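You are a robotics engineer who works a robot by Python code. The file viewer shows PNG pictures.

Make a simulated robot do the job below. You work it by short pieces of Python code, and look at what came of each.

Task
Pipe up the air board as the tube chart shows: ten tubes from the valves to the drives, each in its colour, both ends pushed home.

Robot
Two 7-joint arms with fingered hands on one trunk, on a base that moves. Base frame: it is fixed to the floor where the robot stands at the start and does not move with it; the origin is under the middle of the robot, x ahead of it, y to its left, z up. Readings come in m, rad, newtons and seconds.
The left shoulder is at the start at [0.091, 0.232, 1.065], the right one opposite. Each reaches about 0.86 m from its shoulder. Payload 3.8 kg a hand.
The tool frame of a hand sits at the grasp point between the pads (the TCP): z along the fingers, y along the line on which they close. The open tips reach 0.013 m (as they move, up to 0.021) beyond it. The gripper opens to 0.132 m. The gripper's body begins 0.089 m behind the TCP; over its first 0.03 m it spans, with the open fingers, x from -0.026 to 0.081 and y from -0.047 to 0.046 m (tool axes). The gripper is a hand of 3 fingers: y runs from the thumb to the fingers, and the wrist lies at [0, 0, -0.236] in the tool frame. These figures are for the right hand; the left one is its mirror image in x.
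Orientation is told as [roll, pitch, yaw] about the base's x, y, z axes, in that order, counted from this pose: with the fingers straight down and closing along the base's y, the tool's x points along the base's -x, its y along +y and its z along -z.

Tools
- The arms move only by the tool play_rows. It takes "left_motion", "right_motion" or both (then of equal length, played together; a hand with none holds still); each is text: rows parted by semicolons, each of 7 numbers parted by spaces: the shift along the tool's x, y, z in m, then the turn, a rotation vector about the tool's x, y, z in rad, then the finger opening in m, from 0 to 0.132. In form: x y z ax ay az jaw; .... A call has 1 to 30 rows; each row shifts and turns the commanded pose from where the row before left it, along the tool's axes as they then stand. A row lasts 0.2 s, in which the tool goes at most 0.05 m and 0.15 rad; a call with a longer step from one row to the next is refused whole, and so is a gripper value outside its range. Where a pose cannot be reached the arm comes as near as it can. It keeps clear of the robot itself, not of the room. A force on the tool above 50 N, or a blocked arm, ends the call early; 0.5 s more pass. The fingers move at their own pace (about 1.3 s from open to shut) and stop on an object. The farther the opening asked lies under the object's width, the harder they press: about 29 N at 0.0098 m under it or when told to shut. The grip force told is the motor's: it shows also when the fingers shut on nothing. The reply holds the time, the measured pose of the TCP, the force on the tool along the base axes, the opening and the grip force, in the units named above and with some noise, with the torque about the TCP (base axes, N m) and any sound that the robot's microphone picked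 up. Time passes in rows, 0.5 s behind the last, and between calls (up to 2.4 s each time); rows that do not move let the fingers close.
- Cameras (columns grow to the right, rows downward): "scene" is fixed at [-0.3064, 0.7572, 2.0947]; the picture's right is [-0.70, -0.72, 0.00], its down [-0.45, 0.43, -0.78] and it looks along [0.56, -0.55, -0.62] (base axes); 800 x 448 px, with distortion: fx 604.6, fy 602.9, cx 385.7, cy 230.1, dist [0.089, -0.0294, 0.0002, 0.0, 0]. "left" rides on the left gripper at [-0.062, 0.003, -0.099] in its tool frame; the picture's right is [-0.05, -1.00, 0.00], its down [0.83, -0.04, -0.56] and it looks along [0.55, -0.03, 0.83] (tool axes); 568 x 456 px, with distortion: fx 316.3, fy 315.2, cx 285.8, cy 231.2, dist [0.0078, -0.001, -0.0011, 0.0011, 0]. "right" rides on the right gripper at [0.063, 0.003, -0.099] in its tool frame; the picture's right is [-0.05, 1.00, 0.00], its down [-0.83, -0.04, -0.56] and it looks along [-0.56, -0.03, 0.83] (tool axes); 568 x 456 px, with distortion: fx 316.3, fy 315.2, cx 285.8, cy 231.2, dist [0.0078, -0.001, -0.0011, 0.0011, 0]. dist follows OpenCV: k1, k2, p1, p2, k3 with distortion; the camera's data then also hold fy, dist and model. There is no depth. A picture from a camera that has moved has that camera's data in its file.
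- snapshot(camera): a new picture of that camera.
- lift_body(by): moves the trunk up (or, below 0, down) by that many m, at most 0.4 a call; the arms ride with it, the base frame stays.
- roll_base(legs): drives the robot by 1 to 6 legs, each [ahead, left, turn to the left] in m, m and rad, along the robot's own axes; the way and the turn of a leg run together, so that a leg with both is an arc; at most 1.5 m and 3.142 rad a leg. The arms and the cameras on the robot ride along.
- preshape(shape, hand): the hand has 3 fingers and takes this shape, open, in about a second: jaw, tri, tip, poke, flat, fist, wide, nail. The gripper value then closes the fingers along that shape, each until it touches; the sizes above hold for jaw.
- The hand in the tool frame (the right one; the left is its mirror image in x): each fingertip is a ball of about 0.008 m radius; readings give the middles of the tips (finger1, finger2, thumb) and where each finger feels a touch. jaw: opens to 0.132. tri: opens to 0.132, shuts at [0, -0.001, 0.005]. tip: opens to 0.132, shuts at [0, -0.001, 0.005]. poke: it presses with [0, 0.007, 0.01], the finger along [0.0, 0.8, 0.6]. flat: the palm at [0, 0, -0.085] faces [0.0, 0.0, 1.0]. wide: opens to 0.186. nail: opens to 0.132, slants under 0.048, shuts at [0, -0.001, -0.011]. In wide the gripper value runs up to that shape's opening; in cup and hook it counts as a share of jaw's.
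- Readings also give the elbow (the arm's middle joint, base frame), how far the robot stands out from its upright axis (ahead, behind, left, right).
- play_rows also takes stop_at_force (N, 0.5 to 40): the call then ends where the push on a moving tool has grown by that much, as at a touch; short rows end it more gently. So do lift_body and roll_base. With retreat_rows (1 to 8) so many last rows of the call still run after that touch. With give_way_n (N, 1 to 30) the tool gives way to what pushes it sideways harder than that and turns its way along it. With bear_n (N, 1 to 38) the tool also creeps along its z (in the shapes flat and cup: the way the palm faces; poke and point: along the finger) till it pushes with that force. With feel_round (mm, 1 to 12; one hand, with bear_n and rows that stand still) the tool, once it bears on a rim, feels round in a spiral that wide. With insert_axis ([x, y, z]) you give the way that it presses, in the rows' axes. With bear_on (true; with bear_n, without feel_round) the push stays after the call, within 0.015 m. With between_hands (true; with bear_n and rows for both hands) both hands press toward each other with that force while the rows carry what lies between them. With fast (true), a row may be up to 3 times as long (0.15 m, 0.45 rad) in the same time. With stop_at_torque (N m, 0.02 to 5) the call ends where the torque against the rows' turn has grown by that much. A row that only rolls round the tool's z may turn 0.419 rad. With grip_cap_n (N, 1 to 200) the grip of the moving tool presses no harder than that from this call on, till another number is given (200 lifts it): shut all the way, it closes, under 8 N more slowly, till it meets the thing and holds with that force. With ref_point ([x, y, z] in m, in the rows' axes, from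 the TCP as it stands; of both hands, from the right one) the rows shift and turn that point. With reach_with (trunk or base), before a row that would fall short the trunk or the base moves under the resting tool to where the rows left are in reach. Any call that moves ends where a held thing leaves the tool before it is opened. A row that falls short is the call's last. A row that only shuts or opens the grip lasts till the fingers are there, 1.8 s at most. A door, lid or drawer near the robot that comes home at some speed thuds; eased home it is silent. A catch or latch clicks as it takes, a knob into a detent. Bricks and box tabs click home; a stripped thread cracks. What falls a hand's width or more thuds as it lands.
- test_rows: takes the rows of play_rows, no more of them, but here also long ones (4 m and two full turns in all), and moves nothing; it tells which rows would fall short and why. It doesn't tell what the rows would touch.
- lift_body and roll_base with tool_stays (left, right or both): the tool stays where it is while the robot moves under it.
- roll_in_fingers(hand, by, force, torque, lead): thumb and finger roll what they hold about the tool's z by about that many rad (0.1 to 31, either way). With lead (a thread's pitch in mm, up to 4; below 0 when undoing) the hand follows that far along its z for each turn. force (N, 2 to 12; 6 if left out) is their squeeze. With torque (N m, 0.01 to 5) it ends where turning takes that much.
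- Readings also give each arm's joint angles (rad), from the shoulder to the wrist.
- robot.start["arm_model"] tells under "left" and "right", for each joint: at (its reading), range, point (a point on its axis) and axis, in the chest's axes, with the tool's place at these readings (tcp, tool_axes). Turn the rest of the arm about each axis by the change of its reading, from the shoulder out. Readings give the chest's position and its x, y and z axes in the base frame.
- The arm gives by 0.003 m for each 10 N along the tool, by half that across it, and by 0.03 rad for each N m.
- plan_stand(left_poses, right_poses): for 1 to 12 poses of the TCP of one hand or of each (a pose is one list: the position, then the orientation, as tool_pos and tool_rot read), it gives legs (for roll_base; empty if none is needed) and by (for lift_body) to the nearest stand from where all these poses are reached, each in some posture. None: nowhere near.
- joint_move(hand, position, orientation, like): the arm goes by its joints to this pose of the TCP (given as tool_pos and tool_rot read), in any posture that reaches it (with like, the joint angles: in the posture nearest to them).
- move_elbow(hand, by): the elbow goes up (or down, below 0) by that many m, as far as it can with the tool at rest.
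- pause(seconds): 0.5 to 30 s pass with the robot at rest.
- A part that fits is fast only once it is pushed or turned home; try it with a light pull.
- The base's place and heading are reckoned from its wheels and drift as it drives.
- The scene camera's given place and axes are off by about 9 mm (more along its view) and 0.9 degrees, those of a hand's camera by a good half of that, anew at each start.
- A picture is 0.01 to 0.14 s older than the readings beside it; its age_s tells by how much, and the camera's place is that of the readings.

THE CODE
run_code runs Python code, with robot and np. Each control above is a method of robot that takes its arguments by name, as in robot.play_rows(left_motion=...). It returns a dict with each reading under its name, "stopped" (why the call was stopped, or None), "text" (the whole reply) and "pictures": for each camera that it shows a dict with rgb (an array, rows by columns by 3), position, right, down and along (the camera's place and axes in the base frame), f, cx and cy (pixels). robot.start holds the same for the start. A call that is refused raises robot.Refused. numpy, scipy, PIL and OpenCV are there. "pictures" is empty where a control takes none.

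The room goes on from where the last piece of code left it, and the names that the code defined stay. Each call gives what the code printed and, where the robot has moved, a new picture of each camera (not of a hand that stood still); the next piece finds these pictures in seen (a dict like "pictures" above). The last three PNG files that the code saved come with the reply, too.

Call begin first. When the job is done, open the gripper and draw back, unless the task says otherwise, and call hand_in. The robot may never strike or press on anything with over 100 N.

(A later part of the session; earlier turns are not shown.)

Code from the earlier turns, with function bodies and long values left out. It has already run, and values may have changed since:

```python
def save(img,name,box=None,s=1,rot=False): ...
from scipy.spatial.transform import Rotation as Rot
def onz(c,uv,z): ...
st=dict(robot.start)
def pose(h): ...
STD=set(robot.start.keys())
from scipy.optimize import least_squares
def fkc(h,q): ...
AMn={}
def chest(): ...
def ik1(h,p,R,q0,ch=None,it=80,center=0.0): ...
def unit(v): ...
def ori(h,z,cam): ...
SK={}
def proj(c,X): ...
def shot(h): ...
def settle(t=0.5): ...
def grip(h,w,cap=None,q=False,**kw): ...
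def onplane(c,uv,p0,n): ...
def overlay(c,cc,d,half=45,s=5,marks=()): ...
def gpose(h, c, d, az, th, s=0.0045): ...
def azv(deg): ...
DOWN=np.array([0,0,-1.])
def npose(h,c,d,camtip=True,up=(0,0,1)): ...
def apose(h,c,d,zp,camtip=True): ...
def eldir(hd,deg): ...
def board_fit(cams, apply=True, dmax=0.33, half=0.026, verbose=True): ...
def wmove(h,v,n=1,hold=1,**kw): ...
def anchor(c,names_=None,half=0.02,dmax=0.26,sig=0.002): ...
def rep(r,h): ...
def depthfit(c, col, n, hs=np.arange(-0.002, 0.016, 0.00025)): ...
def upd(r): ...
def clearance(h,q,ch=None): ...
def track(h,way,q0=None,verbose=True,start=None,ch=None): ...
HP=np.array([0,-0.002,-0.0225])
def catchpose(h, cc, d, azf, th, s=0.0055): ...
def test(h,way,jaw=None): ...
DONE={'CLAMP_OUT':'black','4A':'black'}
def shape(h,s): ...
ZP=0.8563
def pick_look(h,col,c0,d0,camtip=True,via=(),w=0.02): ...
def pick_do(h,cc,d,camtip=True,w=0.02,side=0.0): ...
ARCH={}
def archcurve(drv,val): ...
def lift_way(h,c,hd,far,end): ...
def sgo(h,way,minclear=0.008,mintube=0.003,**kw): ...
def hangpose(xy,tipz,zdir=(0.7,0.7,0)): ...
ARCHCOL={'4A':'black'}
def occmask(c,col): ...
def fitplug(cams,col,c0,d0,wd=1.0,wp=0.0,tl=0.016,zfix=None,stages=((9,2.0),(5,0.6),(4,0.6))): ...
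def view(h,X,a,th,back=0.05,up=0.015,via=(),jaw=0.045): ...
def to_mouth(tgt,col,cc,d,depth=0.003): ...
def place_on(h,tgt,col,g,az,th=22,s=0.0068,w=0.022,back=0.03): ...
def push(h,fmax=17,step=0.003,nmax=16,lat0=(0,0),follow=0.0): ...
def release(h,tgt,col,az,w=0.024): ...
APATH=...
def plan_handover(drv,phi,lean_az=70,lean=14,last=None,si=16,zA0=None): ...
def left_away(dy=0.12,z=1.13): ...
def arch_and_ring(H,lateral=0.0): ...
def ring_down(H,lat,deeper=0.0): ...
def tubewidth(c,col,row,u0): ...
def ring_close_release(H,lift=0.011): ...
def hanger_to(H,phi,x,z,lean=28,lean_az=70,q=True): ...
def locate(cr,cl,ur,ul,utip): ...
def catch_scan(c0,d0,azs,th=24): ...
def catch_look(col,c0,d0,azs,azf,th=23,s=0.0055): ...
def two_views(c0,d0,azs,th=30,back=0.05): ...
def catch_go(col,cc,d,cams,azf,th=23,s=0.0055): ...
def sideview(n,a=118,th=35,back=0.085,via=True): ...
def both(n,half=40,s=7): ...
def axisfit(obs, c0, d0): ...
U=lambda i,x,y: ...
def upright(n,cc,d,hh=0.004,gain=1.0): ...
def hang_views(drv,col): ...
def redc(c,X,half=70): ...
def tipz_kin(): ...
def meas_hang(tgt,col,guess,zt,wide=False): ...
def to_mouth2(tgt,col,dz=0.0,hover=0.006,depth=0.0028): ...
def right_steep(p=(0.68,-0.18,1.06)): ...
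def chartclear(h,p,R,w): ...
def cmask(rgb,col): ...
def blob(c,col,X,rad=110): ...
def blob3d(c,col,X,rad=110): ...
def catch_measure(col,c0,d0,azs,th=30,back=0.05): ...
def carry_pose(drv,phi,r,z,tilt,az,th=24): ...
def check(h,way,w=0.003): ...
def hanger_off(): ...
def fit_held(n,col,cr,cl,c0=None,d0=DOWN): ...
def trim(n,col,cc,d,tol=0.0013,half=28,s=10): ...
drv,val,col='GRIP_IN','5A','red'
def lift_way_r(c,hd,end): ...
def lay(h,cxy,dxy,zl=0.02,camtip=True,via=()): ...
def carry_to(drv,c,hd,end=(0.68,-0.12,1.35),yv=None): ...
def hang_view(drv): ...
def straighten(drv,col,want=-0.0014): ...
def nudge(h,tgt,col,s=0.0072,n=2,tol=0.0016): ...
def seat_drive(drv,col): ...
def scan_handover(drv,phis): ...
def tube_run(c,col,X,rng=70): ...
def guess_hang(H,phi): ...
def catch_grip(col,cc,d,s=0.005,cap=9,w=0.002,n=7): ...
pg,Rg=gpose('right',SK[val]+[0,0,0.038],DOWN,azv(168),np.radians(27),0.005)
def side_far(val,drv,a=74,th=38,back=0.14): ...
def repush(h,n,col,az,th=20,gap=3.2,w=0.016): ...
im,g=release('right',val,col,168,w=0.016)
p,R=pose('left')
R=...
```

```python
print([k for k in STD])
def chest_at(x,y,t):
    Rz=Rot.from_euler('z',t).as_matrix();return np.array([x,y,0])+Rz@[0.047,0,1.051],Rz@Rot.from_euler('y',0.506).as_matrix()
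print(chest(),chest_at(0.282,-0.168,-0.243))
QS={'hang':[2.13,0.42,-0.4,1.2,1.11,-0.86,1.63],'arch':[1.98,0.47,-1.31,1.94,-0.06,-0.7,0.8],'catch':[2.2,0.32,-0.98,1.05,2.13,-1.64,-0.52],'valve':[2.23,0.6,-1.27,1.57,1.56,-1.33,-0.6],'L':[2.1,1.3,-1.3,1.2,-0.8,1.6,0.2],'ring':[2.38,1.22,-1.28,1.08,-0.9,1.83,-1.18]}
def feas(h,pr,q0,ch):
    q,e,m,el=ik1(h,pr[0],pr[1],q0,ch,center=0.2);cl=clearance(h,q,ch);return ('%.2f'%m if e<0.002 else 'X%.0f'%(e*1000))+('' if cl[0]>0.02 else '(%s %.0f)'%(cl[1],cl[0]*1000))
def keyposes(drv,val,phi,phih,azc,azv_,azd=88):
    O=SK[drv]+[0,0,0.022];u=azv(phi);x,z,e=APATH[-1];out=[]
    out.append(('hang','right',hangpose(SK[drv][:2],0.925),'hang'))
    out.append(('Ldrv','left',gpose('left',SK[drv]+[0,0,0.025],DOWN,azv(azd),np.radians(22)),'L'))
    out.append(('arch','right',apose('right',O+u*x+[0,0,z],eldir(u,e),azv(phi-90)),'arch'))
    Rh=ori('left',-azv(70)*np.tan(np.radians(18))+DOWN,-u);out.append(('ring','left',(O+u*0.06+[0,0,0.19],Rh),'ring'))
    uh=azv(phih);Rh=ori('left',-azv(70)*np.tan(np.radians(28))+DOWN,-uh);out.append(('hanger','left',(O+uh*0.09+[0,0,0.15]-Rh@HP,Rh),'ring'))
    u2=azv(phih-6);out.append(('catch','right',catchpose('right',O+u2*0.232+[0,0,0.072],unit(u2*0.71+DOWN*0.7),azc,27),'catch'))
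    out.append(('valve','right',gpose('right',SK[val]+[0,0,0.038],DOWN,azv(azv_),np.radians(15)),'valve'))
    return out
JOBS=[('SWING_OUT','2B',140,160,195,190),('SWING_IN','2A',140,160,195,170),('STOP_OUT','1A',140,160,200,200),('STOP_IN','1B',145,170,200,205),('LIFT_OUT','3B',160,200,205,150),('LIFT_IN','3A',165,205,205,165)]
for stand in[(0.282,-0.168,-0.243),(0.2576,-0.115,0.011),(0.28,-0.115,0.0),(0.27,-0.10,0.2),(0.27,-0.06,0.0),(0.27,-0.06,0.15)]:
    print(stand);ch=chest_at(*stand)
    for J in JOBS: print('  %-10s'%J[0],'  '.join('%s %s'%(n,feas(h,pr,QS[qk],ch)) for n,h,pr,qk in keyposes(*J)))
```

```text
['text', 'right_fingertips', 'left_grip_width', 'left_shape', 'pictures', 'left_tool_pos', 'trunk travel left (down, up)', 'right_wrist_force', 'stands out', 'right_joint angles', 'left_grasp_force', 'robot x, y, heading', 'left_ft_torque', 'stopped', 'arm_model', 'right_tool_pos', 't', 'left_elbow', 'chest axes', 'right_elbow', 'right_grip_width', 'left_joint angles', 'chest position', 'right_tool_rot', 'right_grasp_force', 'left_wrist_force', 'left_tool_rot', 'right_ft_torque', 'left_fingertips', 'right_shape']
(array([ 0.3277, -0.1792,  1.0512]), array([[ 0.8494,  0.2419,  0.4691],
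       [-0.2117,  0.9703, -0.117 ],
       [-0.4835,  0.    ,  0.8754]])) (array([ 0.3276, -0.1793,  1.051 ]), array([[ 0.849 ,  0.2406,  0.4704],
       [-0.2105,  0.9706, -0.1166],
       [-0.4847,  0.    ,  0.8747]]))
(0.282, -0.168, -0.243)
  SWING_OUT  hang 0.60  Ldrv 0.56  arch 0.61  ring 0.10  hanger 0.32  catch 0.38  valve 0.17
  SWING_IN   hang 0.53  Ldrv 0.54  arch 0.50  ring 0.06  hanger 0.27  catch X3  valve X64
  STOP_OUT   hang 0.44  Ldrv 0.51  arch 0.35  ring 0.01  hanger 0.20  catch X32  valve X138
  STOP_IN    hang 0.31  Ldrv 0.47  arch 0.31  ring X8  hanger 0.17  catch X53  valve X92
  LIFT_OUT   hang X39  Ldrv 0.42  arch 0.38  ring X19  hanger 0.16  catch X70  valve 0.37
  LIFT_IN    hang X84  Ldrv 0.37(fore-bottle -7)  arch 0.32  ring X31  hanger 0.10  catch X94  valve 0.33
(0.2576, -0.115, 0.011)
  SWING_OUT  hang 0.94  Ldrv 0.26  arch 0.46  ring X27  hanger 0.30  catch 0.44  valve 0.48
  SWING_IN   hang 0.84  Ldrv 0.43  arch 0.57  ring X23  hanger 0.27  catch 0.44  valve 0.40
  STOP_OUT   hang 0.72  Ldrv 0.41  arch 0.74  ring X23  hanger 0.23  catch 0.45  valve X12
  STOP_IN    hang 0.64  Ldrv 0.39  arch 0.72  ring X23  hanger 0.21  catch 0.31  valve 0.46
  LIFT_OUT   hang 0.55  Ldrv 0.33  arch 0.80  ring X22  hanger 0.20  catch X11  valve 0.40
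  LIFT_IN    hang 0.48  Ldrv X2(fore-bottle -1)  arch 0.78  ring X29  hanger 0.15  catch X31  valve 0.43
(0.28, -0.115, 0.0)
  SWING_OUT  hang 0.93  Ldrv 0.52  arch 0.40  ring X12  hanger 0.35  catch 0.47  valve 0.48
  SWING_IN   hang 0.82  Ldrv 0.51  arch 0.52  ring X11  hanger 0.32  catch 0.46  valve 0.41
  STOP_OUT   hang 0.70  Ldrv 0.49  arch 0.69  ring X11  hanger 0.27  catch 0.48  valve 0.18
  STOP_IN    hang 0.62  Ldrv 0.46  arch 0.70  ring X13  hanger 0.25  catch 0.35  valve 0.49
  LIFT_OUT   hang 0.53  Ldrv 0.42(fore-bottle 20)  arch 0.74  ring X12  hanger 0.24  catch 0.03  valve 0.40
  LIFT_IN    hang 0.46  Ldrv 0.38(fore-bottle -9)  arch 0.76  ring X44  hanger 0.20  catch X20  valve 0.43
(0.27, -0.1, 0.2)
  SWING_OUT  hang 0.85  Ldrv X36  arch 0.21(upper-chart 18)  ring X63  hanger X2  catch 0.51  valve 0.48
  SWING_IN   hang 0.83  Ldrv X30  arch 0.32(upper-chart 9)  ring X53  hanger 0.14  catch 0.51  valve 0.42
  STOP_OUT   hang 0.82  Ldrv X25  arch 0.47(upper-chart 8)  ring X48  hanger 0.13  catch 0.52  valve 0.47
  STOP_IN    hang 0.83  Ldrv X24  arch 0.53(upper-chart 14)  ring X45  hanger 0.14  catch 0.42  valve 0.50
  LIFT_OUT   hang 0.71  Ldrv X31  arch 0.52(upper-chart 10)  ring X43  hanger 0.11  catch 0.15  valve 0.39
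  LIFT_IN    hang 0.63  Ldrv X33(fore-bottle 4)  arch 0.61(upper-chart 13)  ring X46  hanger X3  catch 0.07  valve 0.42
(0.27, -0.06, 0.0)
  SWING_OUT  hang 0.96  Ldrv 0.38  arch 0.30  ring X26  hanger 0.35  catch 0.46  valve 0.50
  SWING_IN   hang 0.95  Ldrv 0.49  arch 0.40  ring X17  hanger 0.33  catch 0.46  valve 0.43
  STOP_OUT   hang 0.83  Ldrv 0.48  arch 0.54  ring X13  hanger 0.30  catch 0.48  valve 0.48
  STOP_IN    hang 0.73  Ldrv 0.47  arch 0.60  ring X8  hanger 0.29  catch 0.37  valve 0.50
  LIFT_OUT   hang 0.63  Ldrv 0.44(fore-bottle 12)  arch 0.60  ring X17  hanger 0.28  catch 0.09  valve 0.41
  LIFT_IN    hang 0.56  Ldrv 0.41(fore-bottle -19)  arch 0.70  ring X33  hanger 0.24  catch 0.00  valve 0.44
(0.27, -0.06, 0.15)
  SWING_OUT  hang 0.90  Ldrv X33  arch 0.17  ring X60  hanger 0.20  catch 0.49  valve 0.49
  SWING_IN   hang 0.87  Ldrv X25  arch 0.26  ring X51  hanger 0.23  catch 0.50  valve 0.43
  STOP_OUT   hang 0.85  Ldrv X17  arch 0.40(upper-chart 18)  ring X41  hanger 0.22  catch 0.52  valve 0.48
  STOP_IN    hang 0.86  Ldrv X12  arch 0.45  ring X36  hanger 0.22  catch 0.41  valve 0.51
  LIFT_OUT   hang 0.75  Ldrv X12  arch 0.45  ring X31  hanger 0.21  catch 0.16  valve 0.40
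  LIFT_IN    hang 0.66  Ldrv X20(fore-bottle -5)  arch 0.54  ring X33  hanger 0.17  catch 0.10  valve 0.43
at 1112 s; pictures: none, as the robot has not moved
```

```python
print(robot.start['stands out'],st['robot x, y, heading'],st['stands out'])
R=ori('left',[-0.35,-0.35,-1],[-0.7,-0.7,0])
for p_,z_,cam_ in(([0.56,0.14,1.0],[0.0,0.0,-1],[1,0.5,0]),([0.52,0.12,1.0],[0.15,0.1,-1],[1,0.6,0]),([0.50,0.14,0.98],[0.25,0.15,-1],[1,0.6,0])):
    w=[(np.array([0.68,0.15,1.08]),ori('left',DOWN,[0.5,1,0])),(np.array(p_),ori('left',z_,cam_))];track('left',w);print(test('left',w,0.1)[:150])
```

```text
[0.523, 0.28, 0.381, 0.562] [0.2824, -0.1684, -0.243] [0.488, 0.28, 0.6, 0.31]
track left margin 0.00 err 0.0125 clear 0.064 cam-bottle [ 2.05  2.57 -0.91  2.51 -0.77  1.79 -0.28] [0.35 0.34 1.15]
left hand would fall short: row 2 (row 2: joint 2, 4 at its end (1 is at the shoulder); short by 0.005 m and 0.017 rad; another posture of the arm rea
track left margin 0.00 err 0.0787 clear 0.064 cam-bottle [ 2.23  2.57 -0.68  2.51 -0.61  1.87 -0.  ] [0.35 0.34 1.13]
left hand would fall short: row 2 (row 2: joint 2, 4 at its end (1 is at the shoulder); short by 0.056 m and 0.192 rad; the last pose is in reach with
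track left margin 0.00 err 0.1227 clear 0.064 cam-bottle [ 2.59  2.57 -0.78  2.51 -0.57  2.01  0.04] [0.37 0.35 1.07]
left hand would fall short: row 2 (row 2: joint 2, 4 at its end (1 is at the shoulder); short by 0.089 m and 0.262 rad; the last pose is in reach with
at 1112 s; pictures: scene
```

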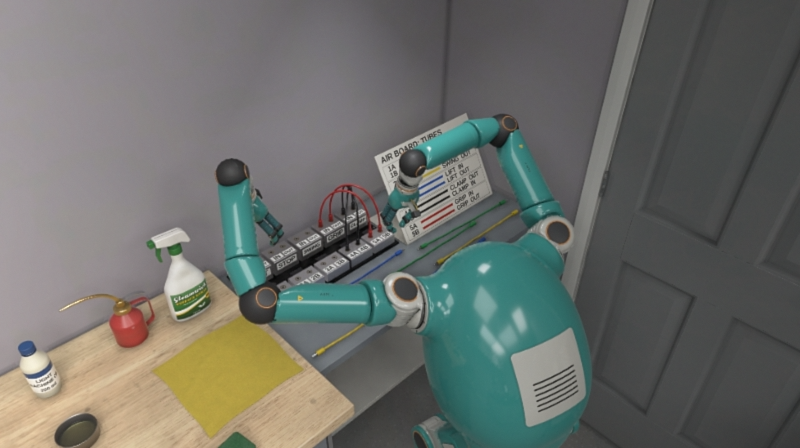

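```python
import itertools
out=[]
for x,y,z,az,lx,ly in itertools.product((0.48,0.52),(0.10,0.16),(0.93,0.98,1.04),(90,130),(0,-0.3,-0.6),(0,0.3,-0.3)):
    R=ori('left',[lx,ly,-1],azv(az));p=np.array([x,y,z])
    q,e,m,el=ik1('left',p,R,np.array(st['left_joint angles']),center=0.2,it=30)
    if e<0.002 and m>0.05:
        cp=p+R@[-0.062,0,-0.099];out.append((round(cp[0],3),round(m,2),x,y,z,az,lx,ly,cp.round(2),(R@[0.55,-0.03,0.83]).round(2)))
for o in sorted(out,key=lambda o:o[0])[:14]: print(o)
```

```text
(np.float64(0.493), np.float64(0.06), 0.48, 0.1, 1.04, 130, -0.6, -0.3, array([0.49, 0.17, 1.13]), array([-0.07, -0.63, -0.77]))
(np.float64(0.507), np.float64(0.07), 0.52, 0.1, 1.04, 130, -0.3, -0.3, array([0.51, 0.17, 1.13]), array([ 0.15, -0.63, -0.76]))
(np.float64(0.511), np.float64(0.07), 0.52, 0.1, 1.04, 130, -0.3, 0, array([0.51, 0.15, 1.15]), array([ 0.11, -0.41, -0.9 ]))
(np.float64(0.521), np.float64(0.05), 0.48, 0.1, 1.04, 90, -0.6, -0.3, array([0.52, 0.18, 1.11]), array([-0.32, -0.74, -0.59]))
(np.float64(0.533), np.float64(0.07), 0.52, 0.1, 0.98, 130, -0.6, -0.3, array([0.53, 0.17, 1.07]), array([-0.07, -0.63, -0.77]))
(np.float64(0.533), np.float64(0.09), 0.52, 0.1, 1.04, 130, -0.6, -0.3, array([0.53, 0.17, 1.13]), array([-0.07, -0.63, -0.77]))
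(np.float64(0.54), np.float64(0.09), 0.52, 0.16, 0.98, 130, -0.6, 0, array([0.54, 0.21, 1.08]), array([-0.13, -0.43, -0.89]))
(np.float64(0.542), np.float64(0.08), 0.52, 0.1, 1.04, 90, -0.3, -0.3, array([0.54, 0.19, 1.11]), array([-0.16, -0.76, -0.63]))
(np.float64(0.548), np.float64(0.05), 0.52, 0.1, 1.04, 90, -0.3, 0, array([0.55, 0.16, 1.13]), array([-0.21, -0.55, -0.8 ]))
(np.float64(0.561), np.float64(0.07), 0.52, 0.1, 0.98, 90, -0.6, -0.3, array([0.56, 0.18, 1.05]), array([-0.32, -0.74, -0.59]))
(np.float64(0.561), np.float64(0.09), 0.52, 0.1, 1.04, 90, -0.6, -0.3, array([0.56, 0.18, 1.11]), array([-0.32, -0.74, -0.59]))
(np.float64(0.571), np.float64(0.09), 0.52, 0.16, 0.98, 90, -0.6, 0, array([0.57, 0.22, 1.06]), array([-0.4 , -0.55, -0.73]))
at 1112 s; pictures: none, as the robot has not moved
```

```python
r=upd(robot.roll_base(legs=[[-0.2,0,0],[0,0,0.243]]));print(r['robot x, y, heading'],r['stopped'],pose('left')[0],pose('right')[0])
R=ori('left',[0.25,0.0,-1],azv(20));bx,by,_=r['robot x, y, heading']
for p_,R in((np.array([bx+0.40,by+0.22,1.0]),ori('left',[0.1,0.1,-1],azv(45))),):
    w=[(p_,R)];track('left',w);print(test('left',w,0.12)[:150])
    sgo('left',w,jaw=0.12);settle();c=shot('left')
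save(c['rgb'],'a.png',None,2);print(c['position'])
```

```text
[0.0954, -0.1194, -0.002] None [0.5267 0.3139 1.1158] [ 0.4828 -0.057   1.0311]
track left margin 0.12 err 0.0000 clear 0.185 upper-bench [ 2.28  1.48 -1.18  2.22 -1.16  1.79  0.51] [0.37 0.35 1.17]
every row is in reach
[0.5314 0.1379 1.109 ]
at 1118 s; pictures: scene, right, left, a.png
```

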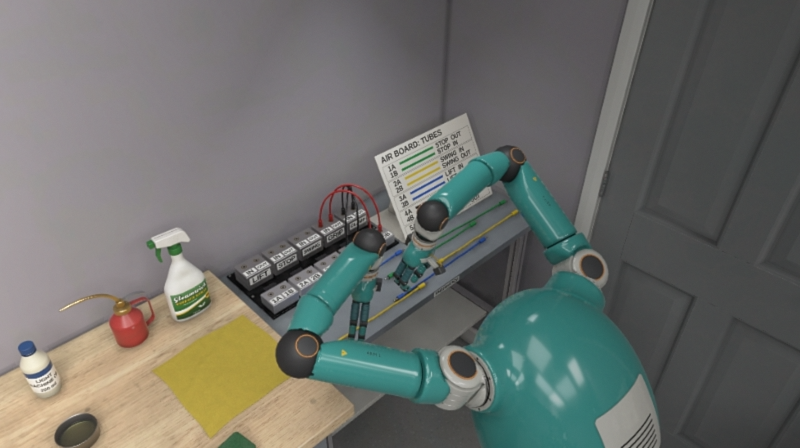

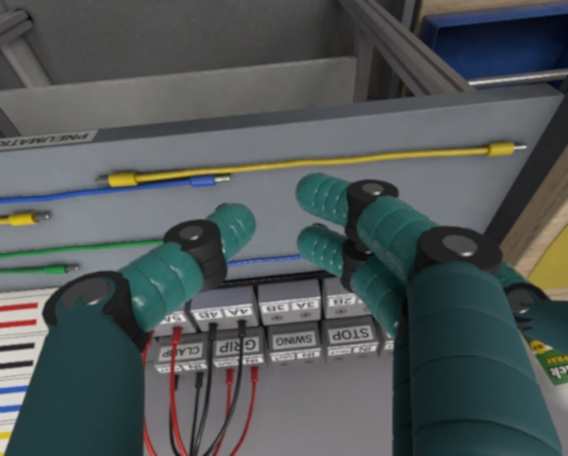

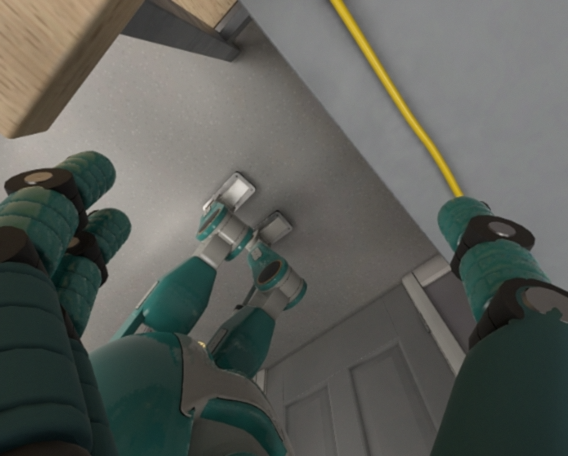

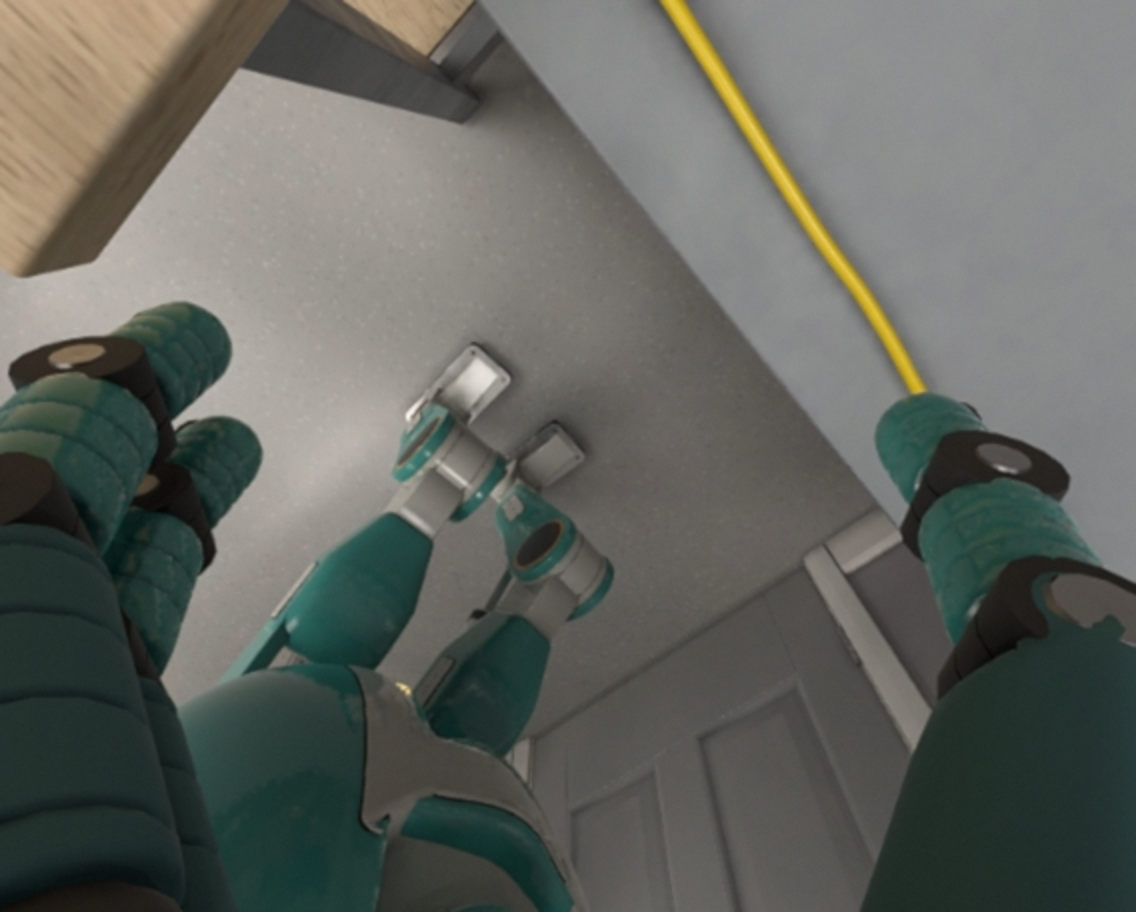

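```python
def sym(c,uL,uR):
    f=lambda x:np.r_[proj(c,np.array([x[0],by+x[1],x[2]]))[0]-uL,proj(c,np.array([x[0],by-x[1],x[2]]))[0]-uR]
    so=least_squares(f,[bx+0.15,0.08,0.35]);return so.x-[bx,0,0],so.fun.round(1)
print('knee',sym(c,(225,231),(284,286)),'toe',sym(c,(247,180),(284,219)),'leg',onz(c,(234,60),0))
for u in((178,335),(192,410),(240,398),(282,430)): print('belly',u,onplane(c,u,np.array([bx,by,1]),np.array([0,1,0]))-[bx,0,0])
cr=seen['right'] if False else shot('right')
for z in(0.2,0.3,0.4,0.5): print('lower shelf edge',z,onz(cr,(150,75),z),onz(cr,(350,57),z))
def keyposes(drv,val,phi,phih,azc,azv_,azd=88):
    O=SK[drv]+[0,0,0.022];u=azv(phi);x,z,e=APATH[-1];out=[]
    out.append(('hang','right',hangpose(SK[drv][:2],0.925),'hang'))
    out.append(('Ldrv','left',gpose('left',SK[drv]+[0,0,0.025],DOWN,azv(azd),np.radians(22)),'L'))
    out.append(('arch','right',apose('right',O+u*x+[0,0,z],eldir(u,e),azv(phi-90)),'arch'))
    H_=plan_handover(drv,phi,lean=18);out.append(('ring','left',(H_['pre'],H_['Rh']),'ring'))
    uh=azv(phih);Rh=ori('left',-azv(70)*np.tan(np.radians(28))+DOWN,-uh);out.append(('hanger','left',(O+uh*0.09+[0,0,0.15]-Rh@HP,Rh),'ring'))
    u2=azv(phih-6);out.append(('catch','right',catchpose('right',O+u2*0.232+[0,0,0.072],unit(u2*0.71+DOWN*0.7),azc,27),'catch'))
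    out.append(('valve','right',gpose('right',SK[val]+[0,0,0.038],DOWN,azv(azv_),np.radians(15)),'valve'))
    return out
KP=[keyposes(*J) for J in JOBS]
for stand in[(0.29,-0.09,-0.08),(0.29,-0.05,-0.1),(0.29,-0.02,-0.15),(0.31,-0.05,-0.08)]:
    print(stand);ch=chest_at(*stand)
    for J,kp in zip(JOBS,KP): print('  %-10s'%J[0],'  '.join('%s %s'%(n,feas(h,pr,QS[qk],ch)) for n,h,pr,qk in kp))
```

```text
knee (array([0.1094, 0.1056, 0.4371]), array([-0.4,  0.5,  0.5, -0.5])) toe (array([0.1162, 0.0994, 0.0295]), array([-0.4,  0.4,  0.4, -0.4])) leg [0.4462 0.2718 0.    ]
belly (178, 335) [-0.1578 -0.1194  0.5075]
belly (192, 410) [ 0.0049 -0.1194  0.7819]
belly (240, 398) [ 0.1205 -0.1194  0.8175]
belly (282, 430) [ 0.1998 -0.1194  0.8945]
lower shelf edge 0.2 [ 0.7121 -0.3675  0.2   ] [0.7175 0.1732 0.2   ]
lower shelf edge 0.3 [ 0.6775 -0.3331  0.3   ] [0.6823 0.1484 0.3   ]
lower shelf edge 0.4 [ 0.643  -0.2987  0.4   ] [0.6472 0.1237 0.4   ]
lower shelf edge 0.5 [ 0.6085 -0.2644  0.5   ] [0.6121 0.0989 0.5   ]
(0.29, -0.09, -0.08)
  SWING_OUT  hang 0.90  Ldrv 0.57  arch 0.38  ring 0.11  hanger 0.39  catch 0.46  valve 0.49
  SWING_IN   hang 0.80  Ldrv 0.56  arch 0.49  ring 0.10  hanger 0.36  catch 0.46  valve 0.42
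  STOP_OUT   hang 0.69  Ldrv 0.54  arch 0.65  ring 0.07  hanger 0.32  catch 0.47  valve 0.25
  STOP_IN    hang 0.61  Ldrv 0.52  arch 0.68  ring 0.04  hanger 0.30  catch 0.35  valve 0.48
  LIFT_OUT   hang 0.52  Ldrv 0.48(fore-bottle 1)  arch 0.71  ring 0.02  hanger 0.29  catch 0.04  valve 0.41
  LIFT_IN    hang 0.45  Ldrv 0.45(fore-bottle -29)  arch 0.75  ring X3  hanger 0.24  catch X18  valve 0.44
(0.29, -0.05, -0.1)
  SWING_OUT  hang 0.98  Ldrv 0.58  arch 0.31  ring 0.12  hanger 0.42  catch 0.45  valve 0.50
  SWING_IN   hang 0.88  Ldrv 0.58  arch 0.41  ring 0.12  hanger 0.39  catch 0.45  valve 0.43
  STOP_OUT   hang 0.76  Ldrv 0.56  arch 0.55  ring 0.10  hanger 0.35  catch 0.47  valve 0.43
  STOP_IN    hang 0.67  Ldrv 0.54(fore-bottle 11)  arch 0.60  ring 0.08  hanger 0.34  catch 0.36  valve 0.50
  LIFT_OUT   hang 0.57  Ldrv 0.51(fore-bottle -9)  arch 0.61  ring 0.06  hanger 0.33  catch 0.09  valve 0.42
  LIFT_IN    hang 0.50  Ldrv 0.48(fore-bottle -41)  arch 0.70  ring 0.03  hanger 0.29  catch X3  valve 0.45
(0.29, -0.02, -0.15)
  SWING_OUT  hang 0.98  Ldrv 0.59  arch 0.30  ring 0.15  hanger 0.44  catch 0.43  valve 0.51
  SWING_IN   hang 0.90  Ldrv 0.59  arch 0.38  ring 0.14  hanger 0.42  catch 0.44  valve 0.44
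  STOP_OUT   hang 0.78  Ldrv 0.58  arch 0.51  ring 0.12  hanger 0.38  catch 0.46  valve 0.47
  STOP_IN    hang 0.69  Ldrv 0.57(fore-bottle -3)  arch 0.56  ring 0.10  hanger 0.36  catch 0.35  valve 0.51
  LIFT_OUT   hang 0.59  Ldrv 0.54(fore-bottle -18)  arch 0.58  ring 0.08  hanger 0.35  catch 0.09  valve 0.43
  LIFT_IN    hang 0.52  Ldrv 0.51(fore-bottle -48)  arch 0.67  ring 0.05  hanger 0.32(fore-bottle 20)  catch 0.01  valve 0.46
(0.31, -0.05, -0.08)
  SWING_OUT  hang 0.92  Ldrv 0.60  arch 0.23  ring 0.16  hanger 0.44  catch 0.48  valve 0.50
  SWING_IN   hang 0.90  Ldrv 0.60  arch 0.33  ring 0.15  hanger 0.41  catch 0.48  valve 0.43
  STOP_OUT   hang 0.77  Ldrv 0.58  arch 0.47  ring 0.13  hanger 0.38  catch 0.50  valve 0.48
  STOP_IN    hang 0.68  Ldrv 0.56(fore-bottle 0)  arch 0.53  ring 0.10  hanger 0.36  catch 0.40  valve 0.51
  LIFT_OUT   hang 0.58  Ldrv 0.53(fore-bottle -16)  arch 0.53  ring 0.08  hanger 0.35  catch 0.14  valve 0.42
  LIFT_IN    hang 0.51  Ldrv 0.51(fore-bottle -48)  arch 0.62  ring 0.05  hanger 0.31  catch 0.06  valve 0.45
at 1118 s; pictures: none, as the robot has not moved
```

```python
def base_to(x,y,t,**kw):
    bx,by,bt=st['robot x, y, heading'];v=Rot.from_euler('z',-bt).apply([x-bx,y-by,0]);legs=[]
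    if np.hypot(v[0],v[1])>0.002: legs.append([float(v[0]),float(v[1]),0.0])
    if abs(t-bt)>0.004: legs.append([0.0,0.0,float(t-bt)])
    r=upd(robot.roll_base(legs=legs,**kw));print('base',r['robot x, y, heading'],r['stopped'],r.get('heard',''),[k for k in r if k not in STD and 'touch' not in k and 'mean' not in k]);return r
sgo('left',[(np.array([0.50,0.34,1.12]),ori('left',[0.2,0.0,-1],azv(80)))],jaw=0.06)
base_to(0.22,-0.05,0.0)
print(pose('left')[0],pose('right')[0])
sgo('right',[(np.array([0.72,0.0,1.0]),ori('right',[0.1,0,-1],azv(180)))],jaw=0.1);settle()
c=shot('right');board_fit([c],apply=False)
pg,Rg=npose('right',np.array([0.579,0.168,ZP]),np.array([0,1.,0]))
w=[(pg+[0,0,0.08],Rg),(pg,Rg)];track('right',w);print(test('right',w,0.03)[:200])
```

```text
track left margin 0.00 err 0.0153 clear 0.196 upper-bench [ 2.24  1.95 -1.    1.71 -1.23  2.01  0.23] [0.24 0.42 1.16]
tubes (np.float64(0.3496971127317745), '4A at z0.96 toolz -45')
Traceback (most recent call last):
  File "code174", line 6, in <module>
    sgo('left',[(np.array([0.50,0.34,1.12]),ori('left',[0.2,0.0,-1],azv(80)))],jaw=0.06)
    ~~~^^^^^^^^^^^^^^^^^^^^^^^^^^^^^^^^^^^^^^^^^^^^^^^^^^^^^^^^^^^^^^^^^^^^^^^^^^^^^^^^^
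  File "code79", line 9, in sgo
    if e>0.004 or cl[0]<minclear or tc[0]<mintube: track(h,way);print('tubes',tc);raise RuntimeError('path not safe')
                                                                                  ^^^^^^^^^^^^^^^^^^^^^^^^^^^^^^^^^^^
RuntimeError: path not safe
at 1118 s; pictures: none, as the robot has not moved
```

```python
sgo('left',[(np.array([0.53,0.33,1.08]),ori('left',[0.45,0.0,-1],azv(90)))],jaw=0.06)
base_to(0.22,-0.05,0.0)
print(pose('left')[0],pose('right')[0])
sgo('right',[(np.array([0.72,0.0,1.0]),ori('right',[0.1,0,-1],azv(180)))],jaw=0.1);settle()
c=shot('right');board_fit([c],apply=False)
pg,Rg=npose('right',np.array([0.579,0.168,ZP]),np.array([0,1.,0]))
w=[(pg+[0,0,0.08],Rg),(pg,Rg)];track('right',w);print(test('right',w,0.03)[:200])
```

```text
base [0.2261, -0.0518, -0.003] None  []
[0.6559 0.4002 1.0764] [0.6074 0.0124 1.0314]
board: n 4 / 4 turn 0.0027 shift of 3A [ 0.0015 -0.0003] rms 0.0001
track right margin 0.40 err 0.0000 clear 0.034 cam-bench [ 2.32  0.08 -1.42  1.33  1.76 -1.46  1.72] [ 0.6  -0.13  1.11]
every row is in reach
at 1125 s; pictures: scene, right, left
```

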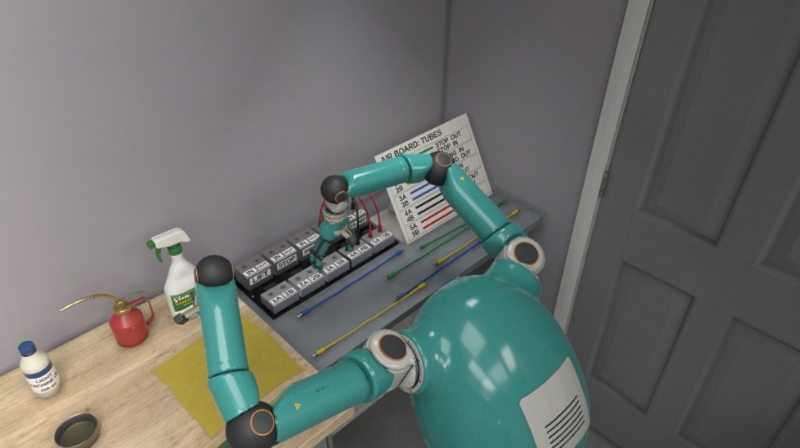

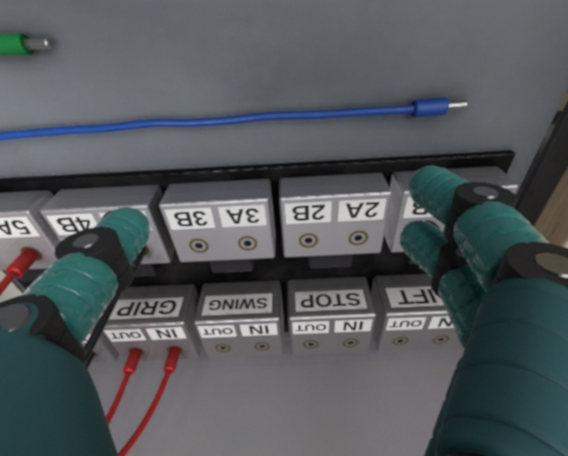

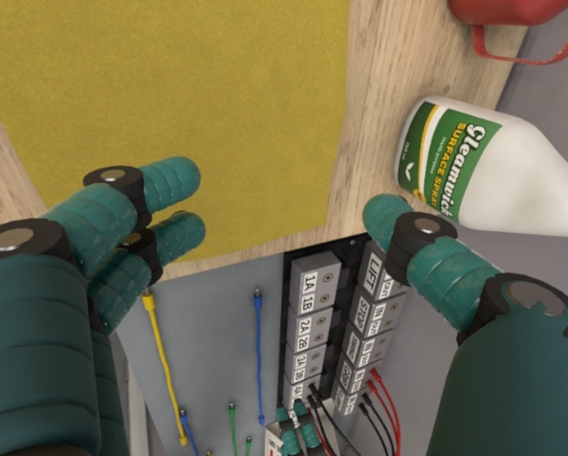

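```python
drv,val,col='SWING_OUT','2B','yellow'
cc,d=pick_look('right',col,[0.58,0.168],[0,1],via=[(np.array([0.64,0.08,0.99]),ori('right',DOWN,azv(130)))])
pick_do('right',cc,d,w=0.02,side=0)
```

```text
plug [0.5817 0.1653 0.8563] [0.5835 0.164  0.8564] [ 0.0245  0.9997 -0.    ] 0.06 0.07
down [0.5843 0.1646 0.8465] [-0.19    0.6555  1.6271] [-0.5, -1.7, 4.2]
  p [0.5826 0.1642 0.867 ] F [-0.02, -0.32, -0.47] w 0.0080 g 9.4   [[0.0101, 0.0055, -0.0096], [-0.0118, 0.0049, -0.0099], [-0.0007, -0.0071, -0.0103]]
   tips [[0.0117, 0.011, -0.0113], [-0.0125, 0.0107, -0.0108], [-0.0005, -0.0132, -0.0128]]
at 1142 s; pictures: scene, right, a.png, b.png
```

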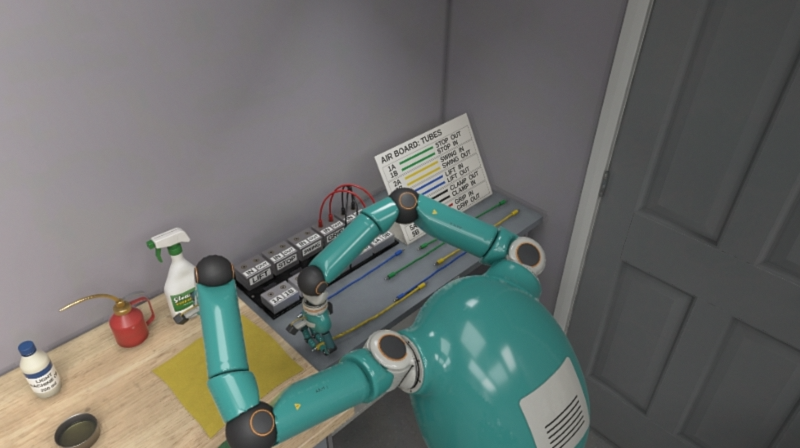

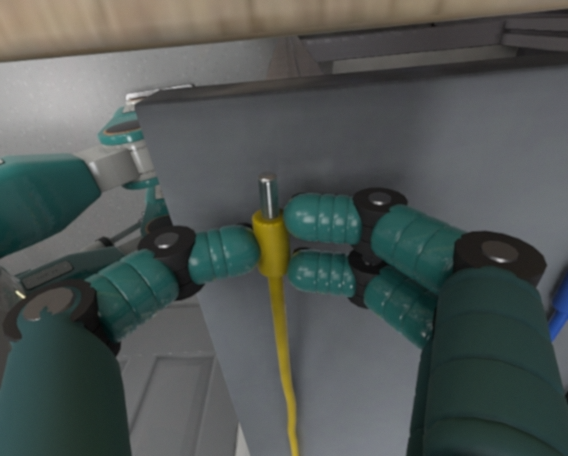

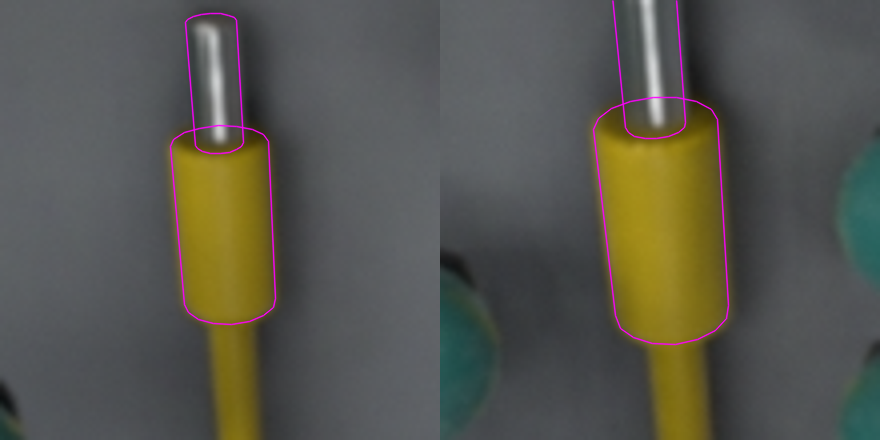

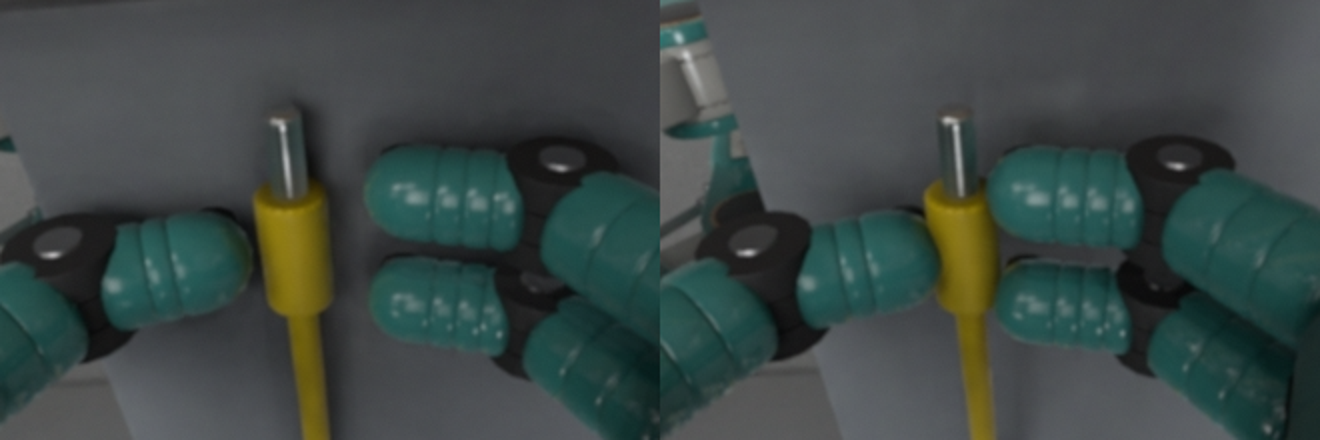

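```python
r=sgo('right',lift_way('right',cc,d,None,[0.65,-0.01,1.35]),dp=0.02,da=0.1);settle(0.5);rep(r,'right')
sgo('left',[(np.array([0.66,0.22,1.10]),ori('left',[0.25,-0.2,-1],azv(100)))],jaw=0.06)
base_to(0.293,-0.06,-0.08);rep(settle(),'right');print(pose('left')[0])
c=shot('left');board_fit([c],apply=False,dmax=0.42)
```

```text
p [0.6549 0.0003 1.3522] F [0.1, 0.7, -0.1] w 0.0078 g 8.5   [[0.0111, 0.0053, -0.0097], [-0.0109, 0.0053, -0.0106], [-0.0003, -0.0075, -0.0095]]
base [0.2933, -0.0621, -0.078] None  []
  p [ 0.7212 -0.0415  1.3497] F [-0.03, 0.23, -0.33] w 0.0074 g 8.9   [[0.0111, 0.005, -0.0102], [-0.0102, 0.0059, -0.0106], [0.0003, -0.0073, -0.0099]]
[0.7423 0.1779 1.0996]
board: n 7 / 7 turn 0.0035 shift of 3A [ 0.0003 -0.0003] rms 0.0001
at 1154 s; pictures: scene, right, left
```

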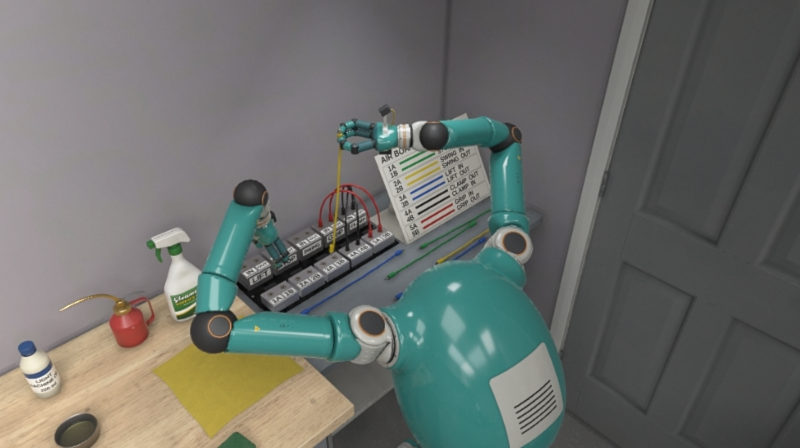

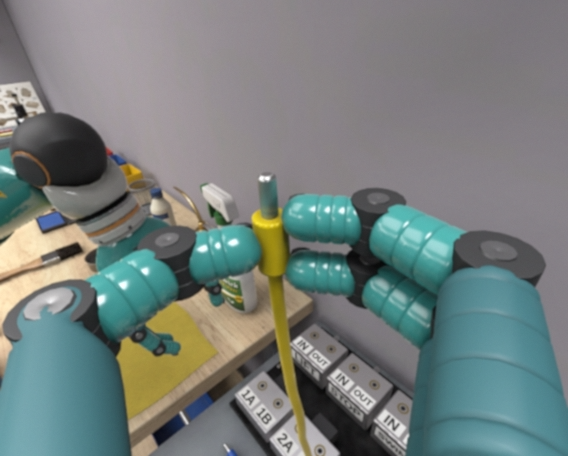

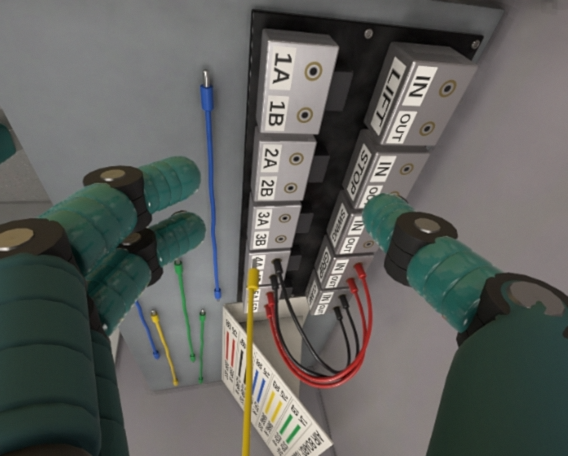

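```python
def over_drive(drv,yv=None):
    S_=SK[drv];yv=max(S_[1]+0.06,-0.02) if yv is None else yv
    way=[hangpose([0.80,yv],0.95),hangpose([0.90,yv-0.01],0.95),hangpose(S_[:2]+[0,0.02],0.94),hangpose(S_[:2],S_[2]+0.013)]
    r=sgo('right',way,dp=0.02,da=0.08);settle(1);rep(r,'right')
def hang_view(drv,az=82,yv=0.15):
    c0=SK[drv]+[0,0,0.038];shape('left','jaw');grip('left',0.05,q=True)
    return view('left',c0,az,18,0.04,0.01,via=[(np.array([0.90,min(SK[drv][1]+yv,0.17),1.05]),ori('left',[0.1,-0.3,-1],[0,1,0]))])
over_drive(drv);c=hang_view(drv)
g,t=to_mouth2(drv,col,depth=0.0015);print(tipz_kin()-SK[drv][2])
```

```text
p [ 0.9562 -0.0681  1.3181] F [1.8, 0.1, -1.0] w 0.0074 g 8.8   [[0.0104, 0.0049, -0.0104], [-0.0109, 0.0047, -0.0108], [0.0002, -0.0075, -0.0099]]
4 rings dl=[ 0.6 -1.4 -1. ] mm res 0.16 px
 hover tip [ 4.3  7.7 14.9] 0.09
 hover tip [1.6 0.9 5.9] 0.09
 hover tip [ 1.  -1.2  4.5] 0.08
 down: tip if on top [-1.3  1.1  0. ] gap if in mouth 13.7 [ 0.1039  0.0057 -0.9946]
-0.0003314314326228196
at 1172 s; pictures: scene, right, left, a.png
```

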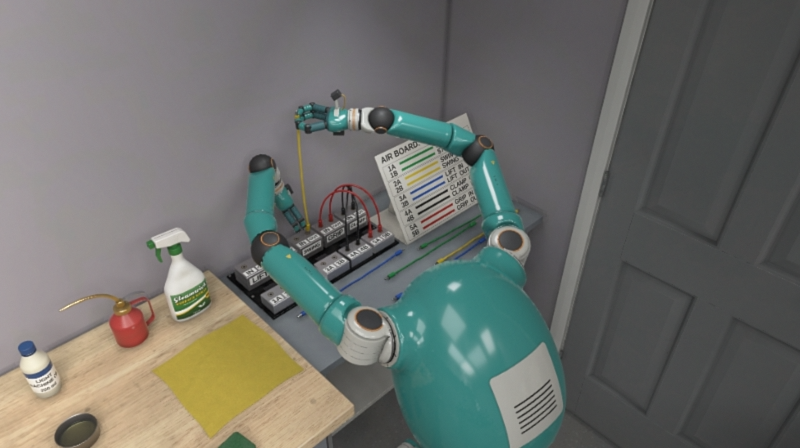

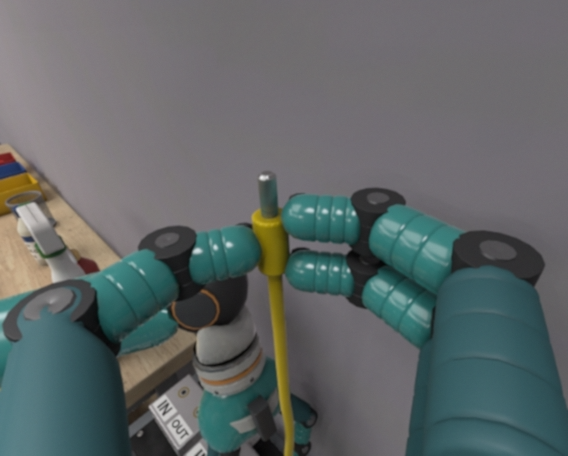

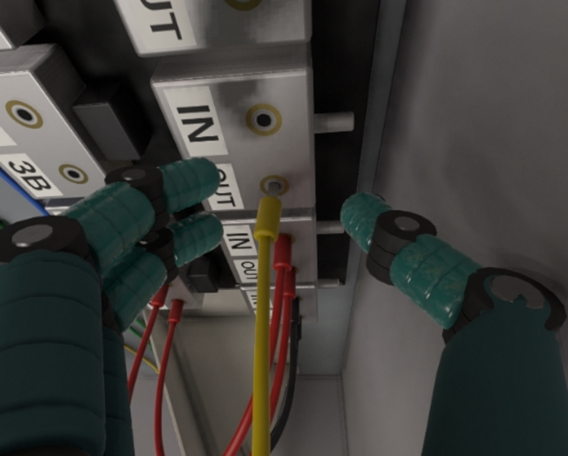

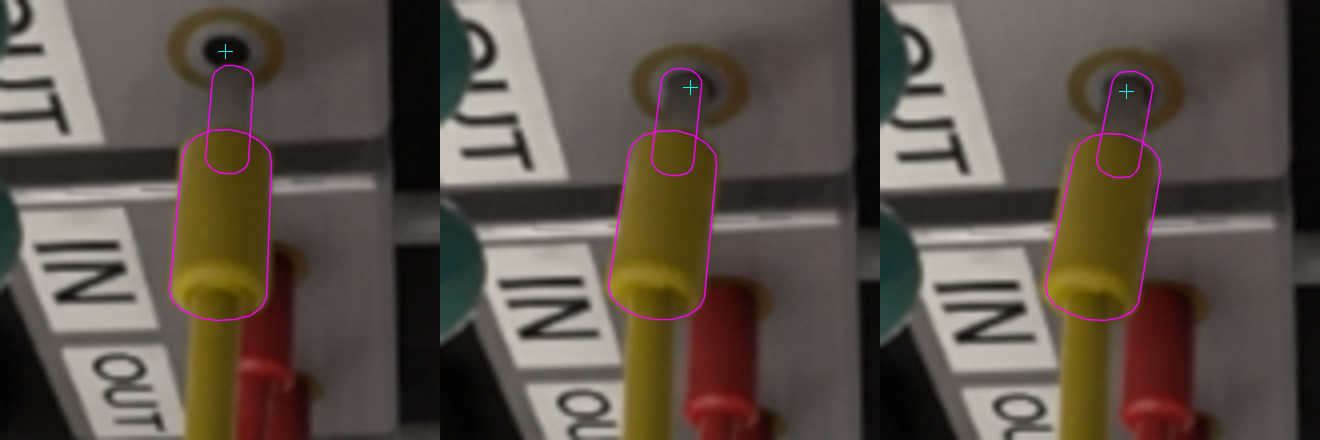

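```python
def straighten(drv,col,n=5):
    for i in range(n):
        c=anchor(shot('left'));g,c2,d2=depthfit(c,col,drv);c3,d3,e=fitplug([c],col,c2,d2,wp=0.3,wd=2);t=c3+d3*0.026-SK[drv]
        print(' gap %.1f'%g,d2,'kin %.4f'%(tipz_kin()-SK[drv][2]),'tip',np.round(t*1000,1))
        if d2[2]>-0.9985: wmove('right',[0,0,0.0012],1,2);settle()
        elif g>14.3: wmove('right',[0,0,-0.0012],1,2);settle()
        else: break
    save(overlay(c,c2,d2,55,5,[SK[drv]]),'a.png');return g,d2
im,g=place_on('left',drv,col,13.4,88,s=0.0072);g,d2=straighten(drv,col)
g,d2=nudge('left',drv,col);print(d2)
if 12<g<14.5 and d2[2]<-0.996: sn=seat_drive(drv,col)
```

```text
hand error [ 2.1  1.1 -0.2] gap 13.3 [ 0.0394  0.0531 -0.9978] 1 rings dl=[-0.2 -0.9  0.5] mm res 0.01 px
 gap 13.4 [ 0.039   0.0495 -0.998 ] kin -0.0003 tip [ 0.3  0.1 -2.8]
 gap 15.5 [ 0.0215  0.0339 -0.9992] kin 0.0005 tip [ 0.3  0.3 -0.7]
 gap 13.5 [ 0.0044  0.0431 -0.9991] kin -0.0012 tip [ 0.2 -0.3 -3.1]
 off [2.4 2.1 0.6] gap 13.4
 off [ 0.5 -1.  -0. ] gap 13.0
[ 0.0073  0.0684 -0.9976]
  p [ 0.9482 -0.0753  0.9457] F [-0.4, 0.33, 0.22] w 0.0040 g 6.9   [[-0.0072, 0.0071, 0.0115], [0.006, 0.0058, 0.0046], [0.0008, -0.0045, 0.0042]]
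 push -2:2N, -3:3N, -5:5N, -8:7N, -8:10N, -12:11N, -14:9N snap, -14:12N, -16:14N, -17:18N | side [-0.6  0.7] w 6.5
 final gap -1.2 [-0.0009  0.0017 -1.    ] 2 rings dl=[ 1.2 -2.7  0.8] mm res 0.35 px
at 1197 s; pictures: scene, right, left, a.png, b.png
```

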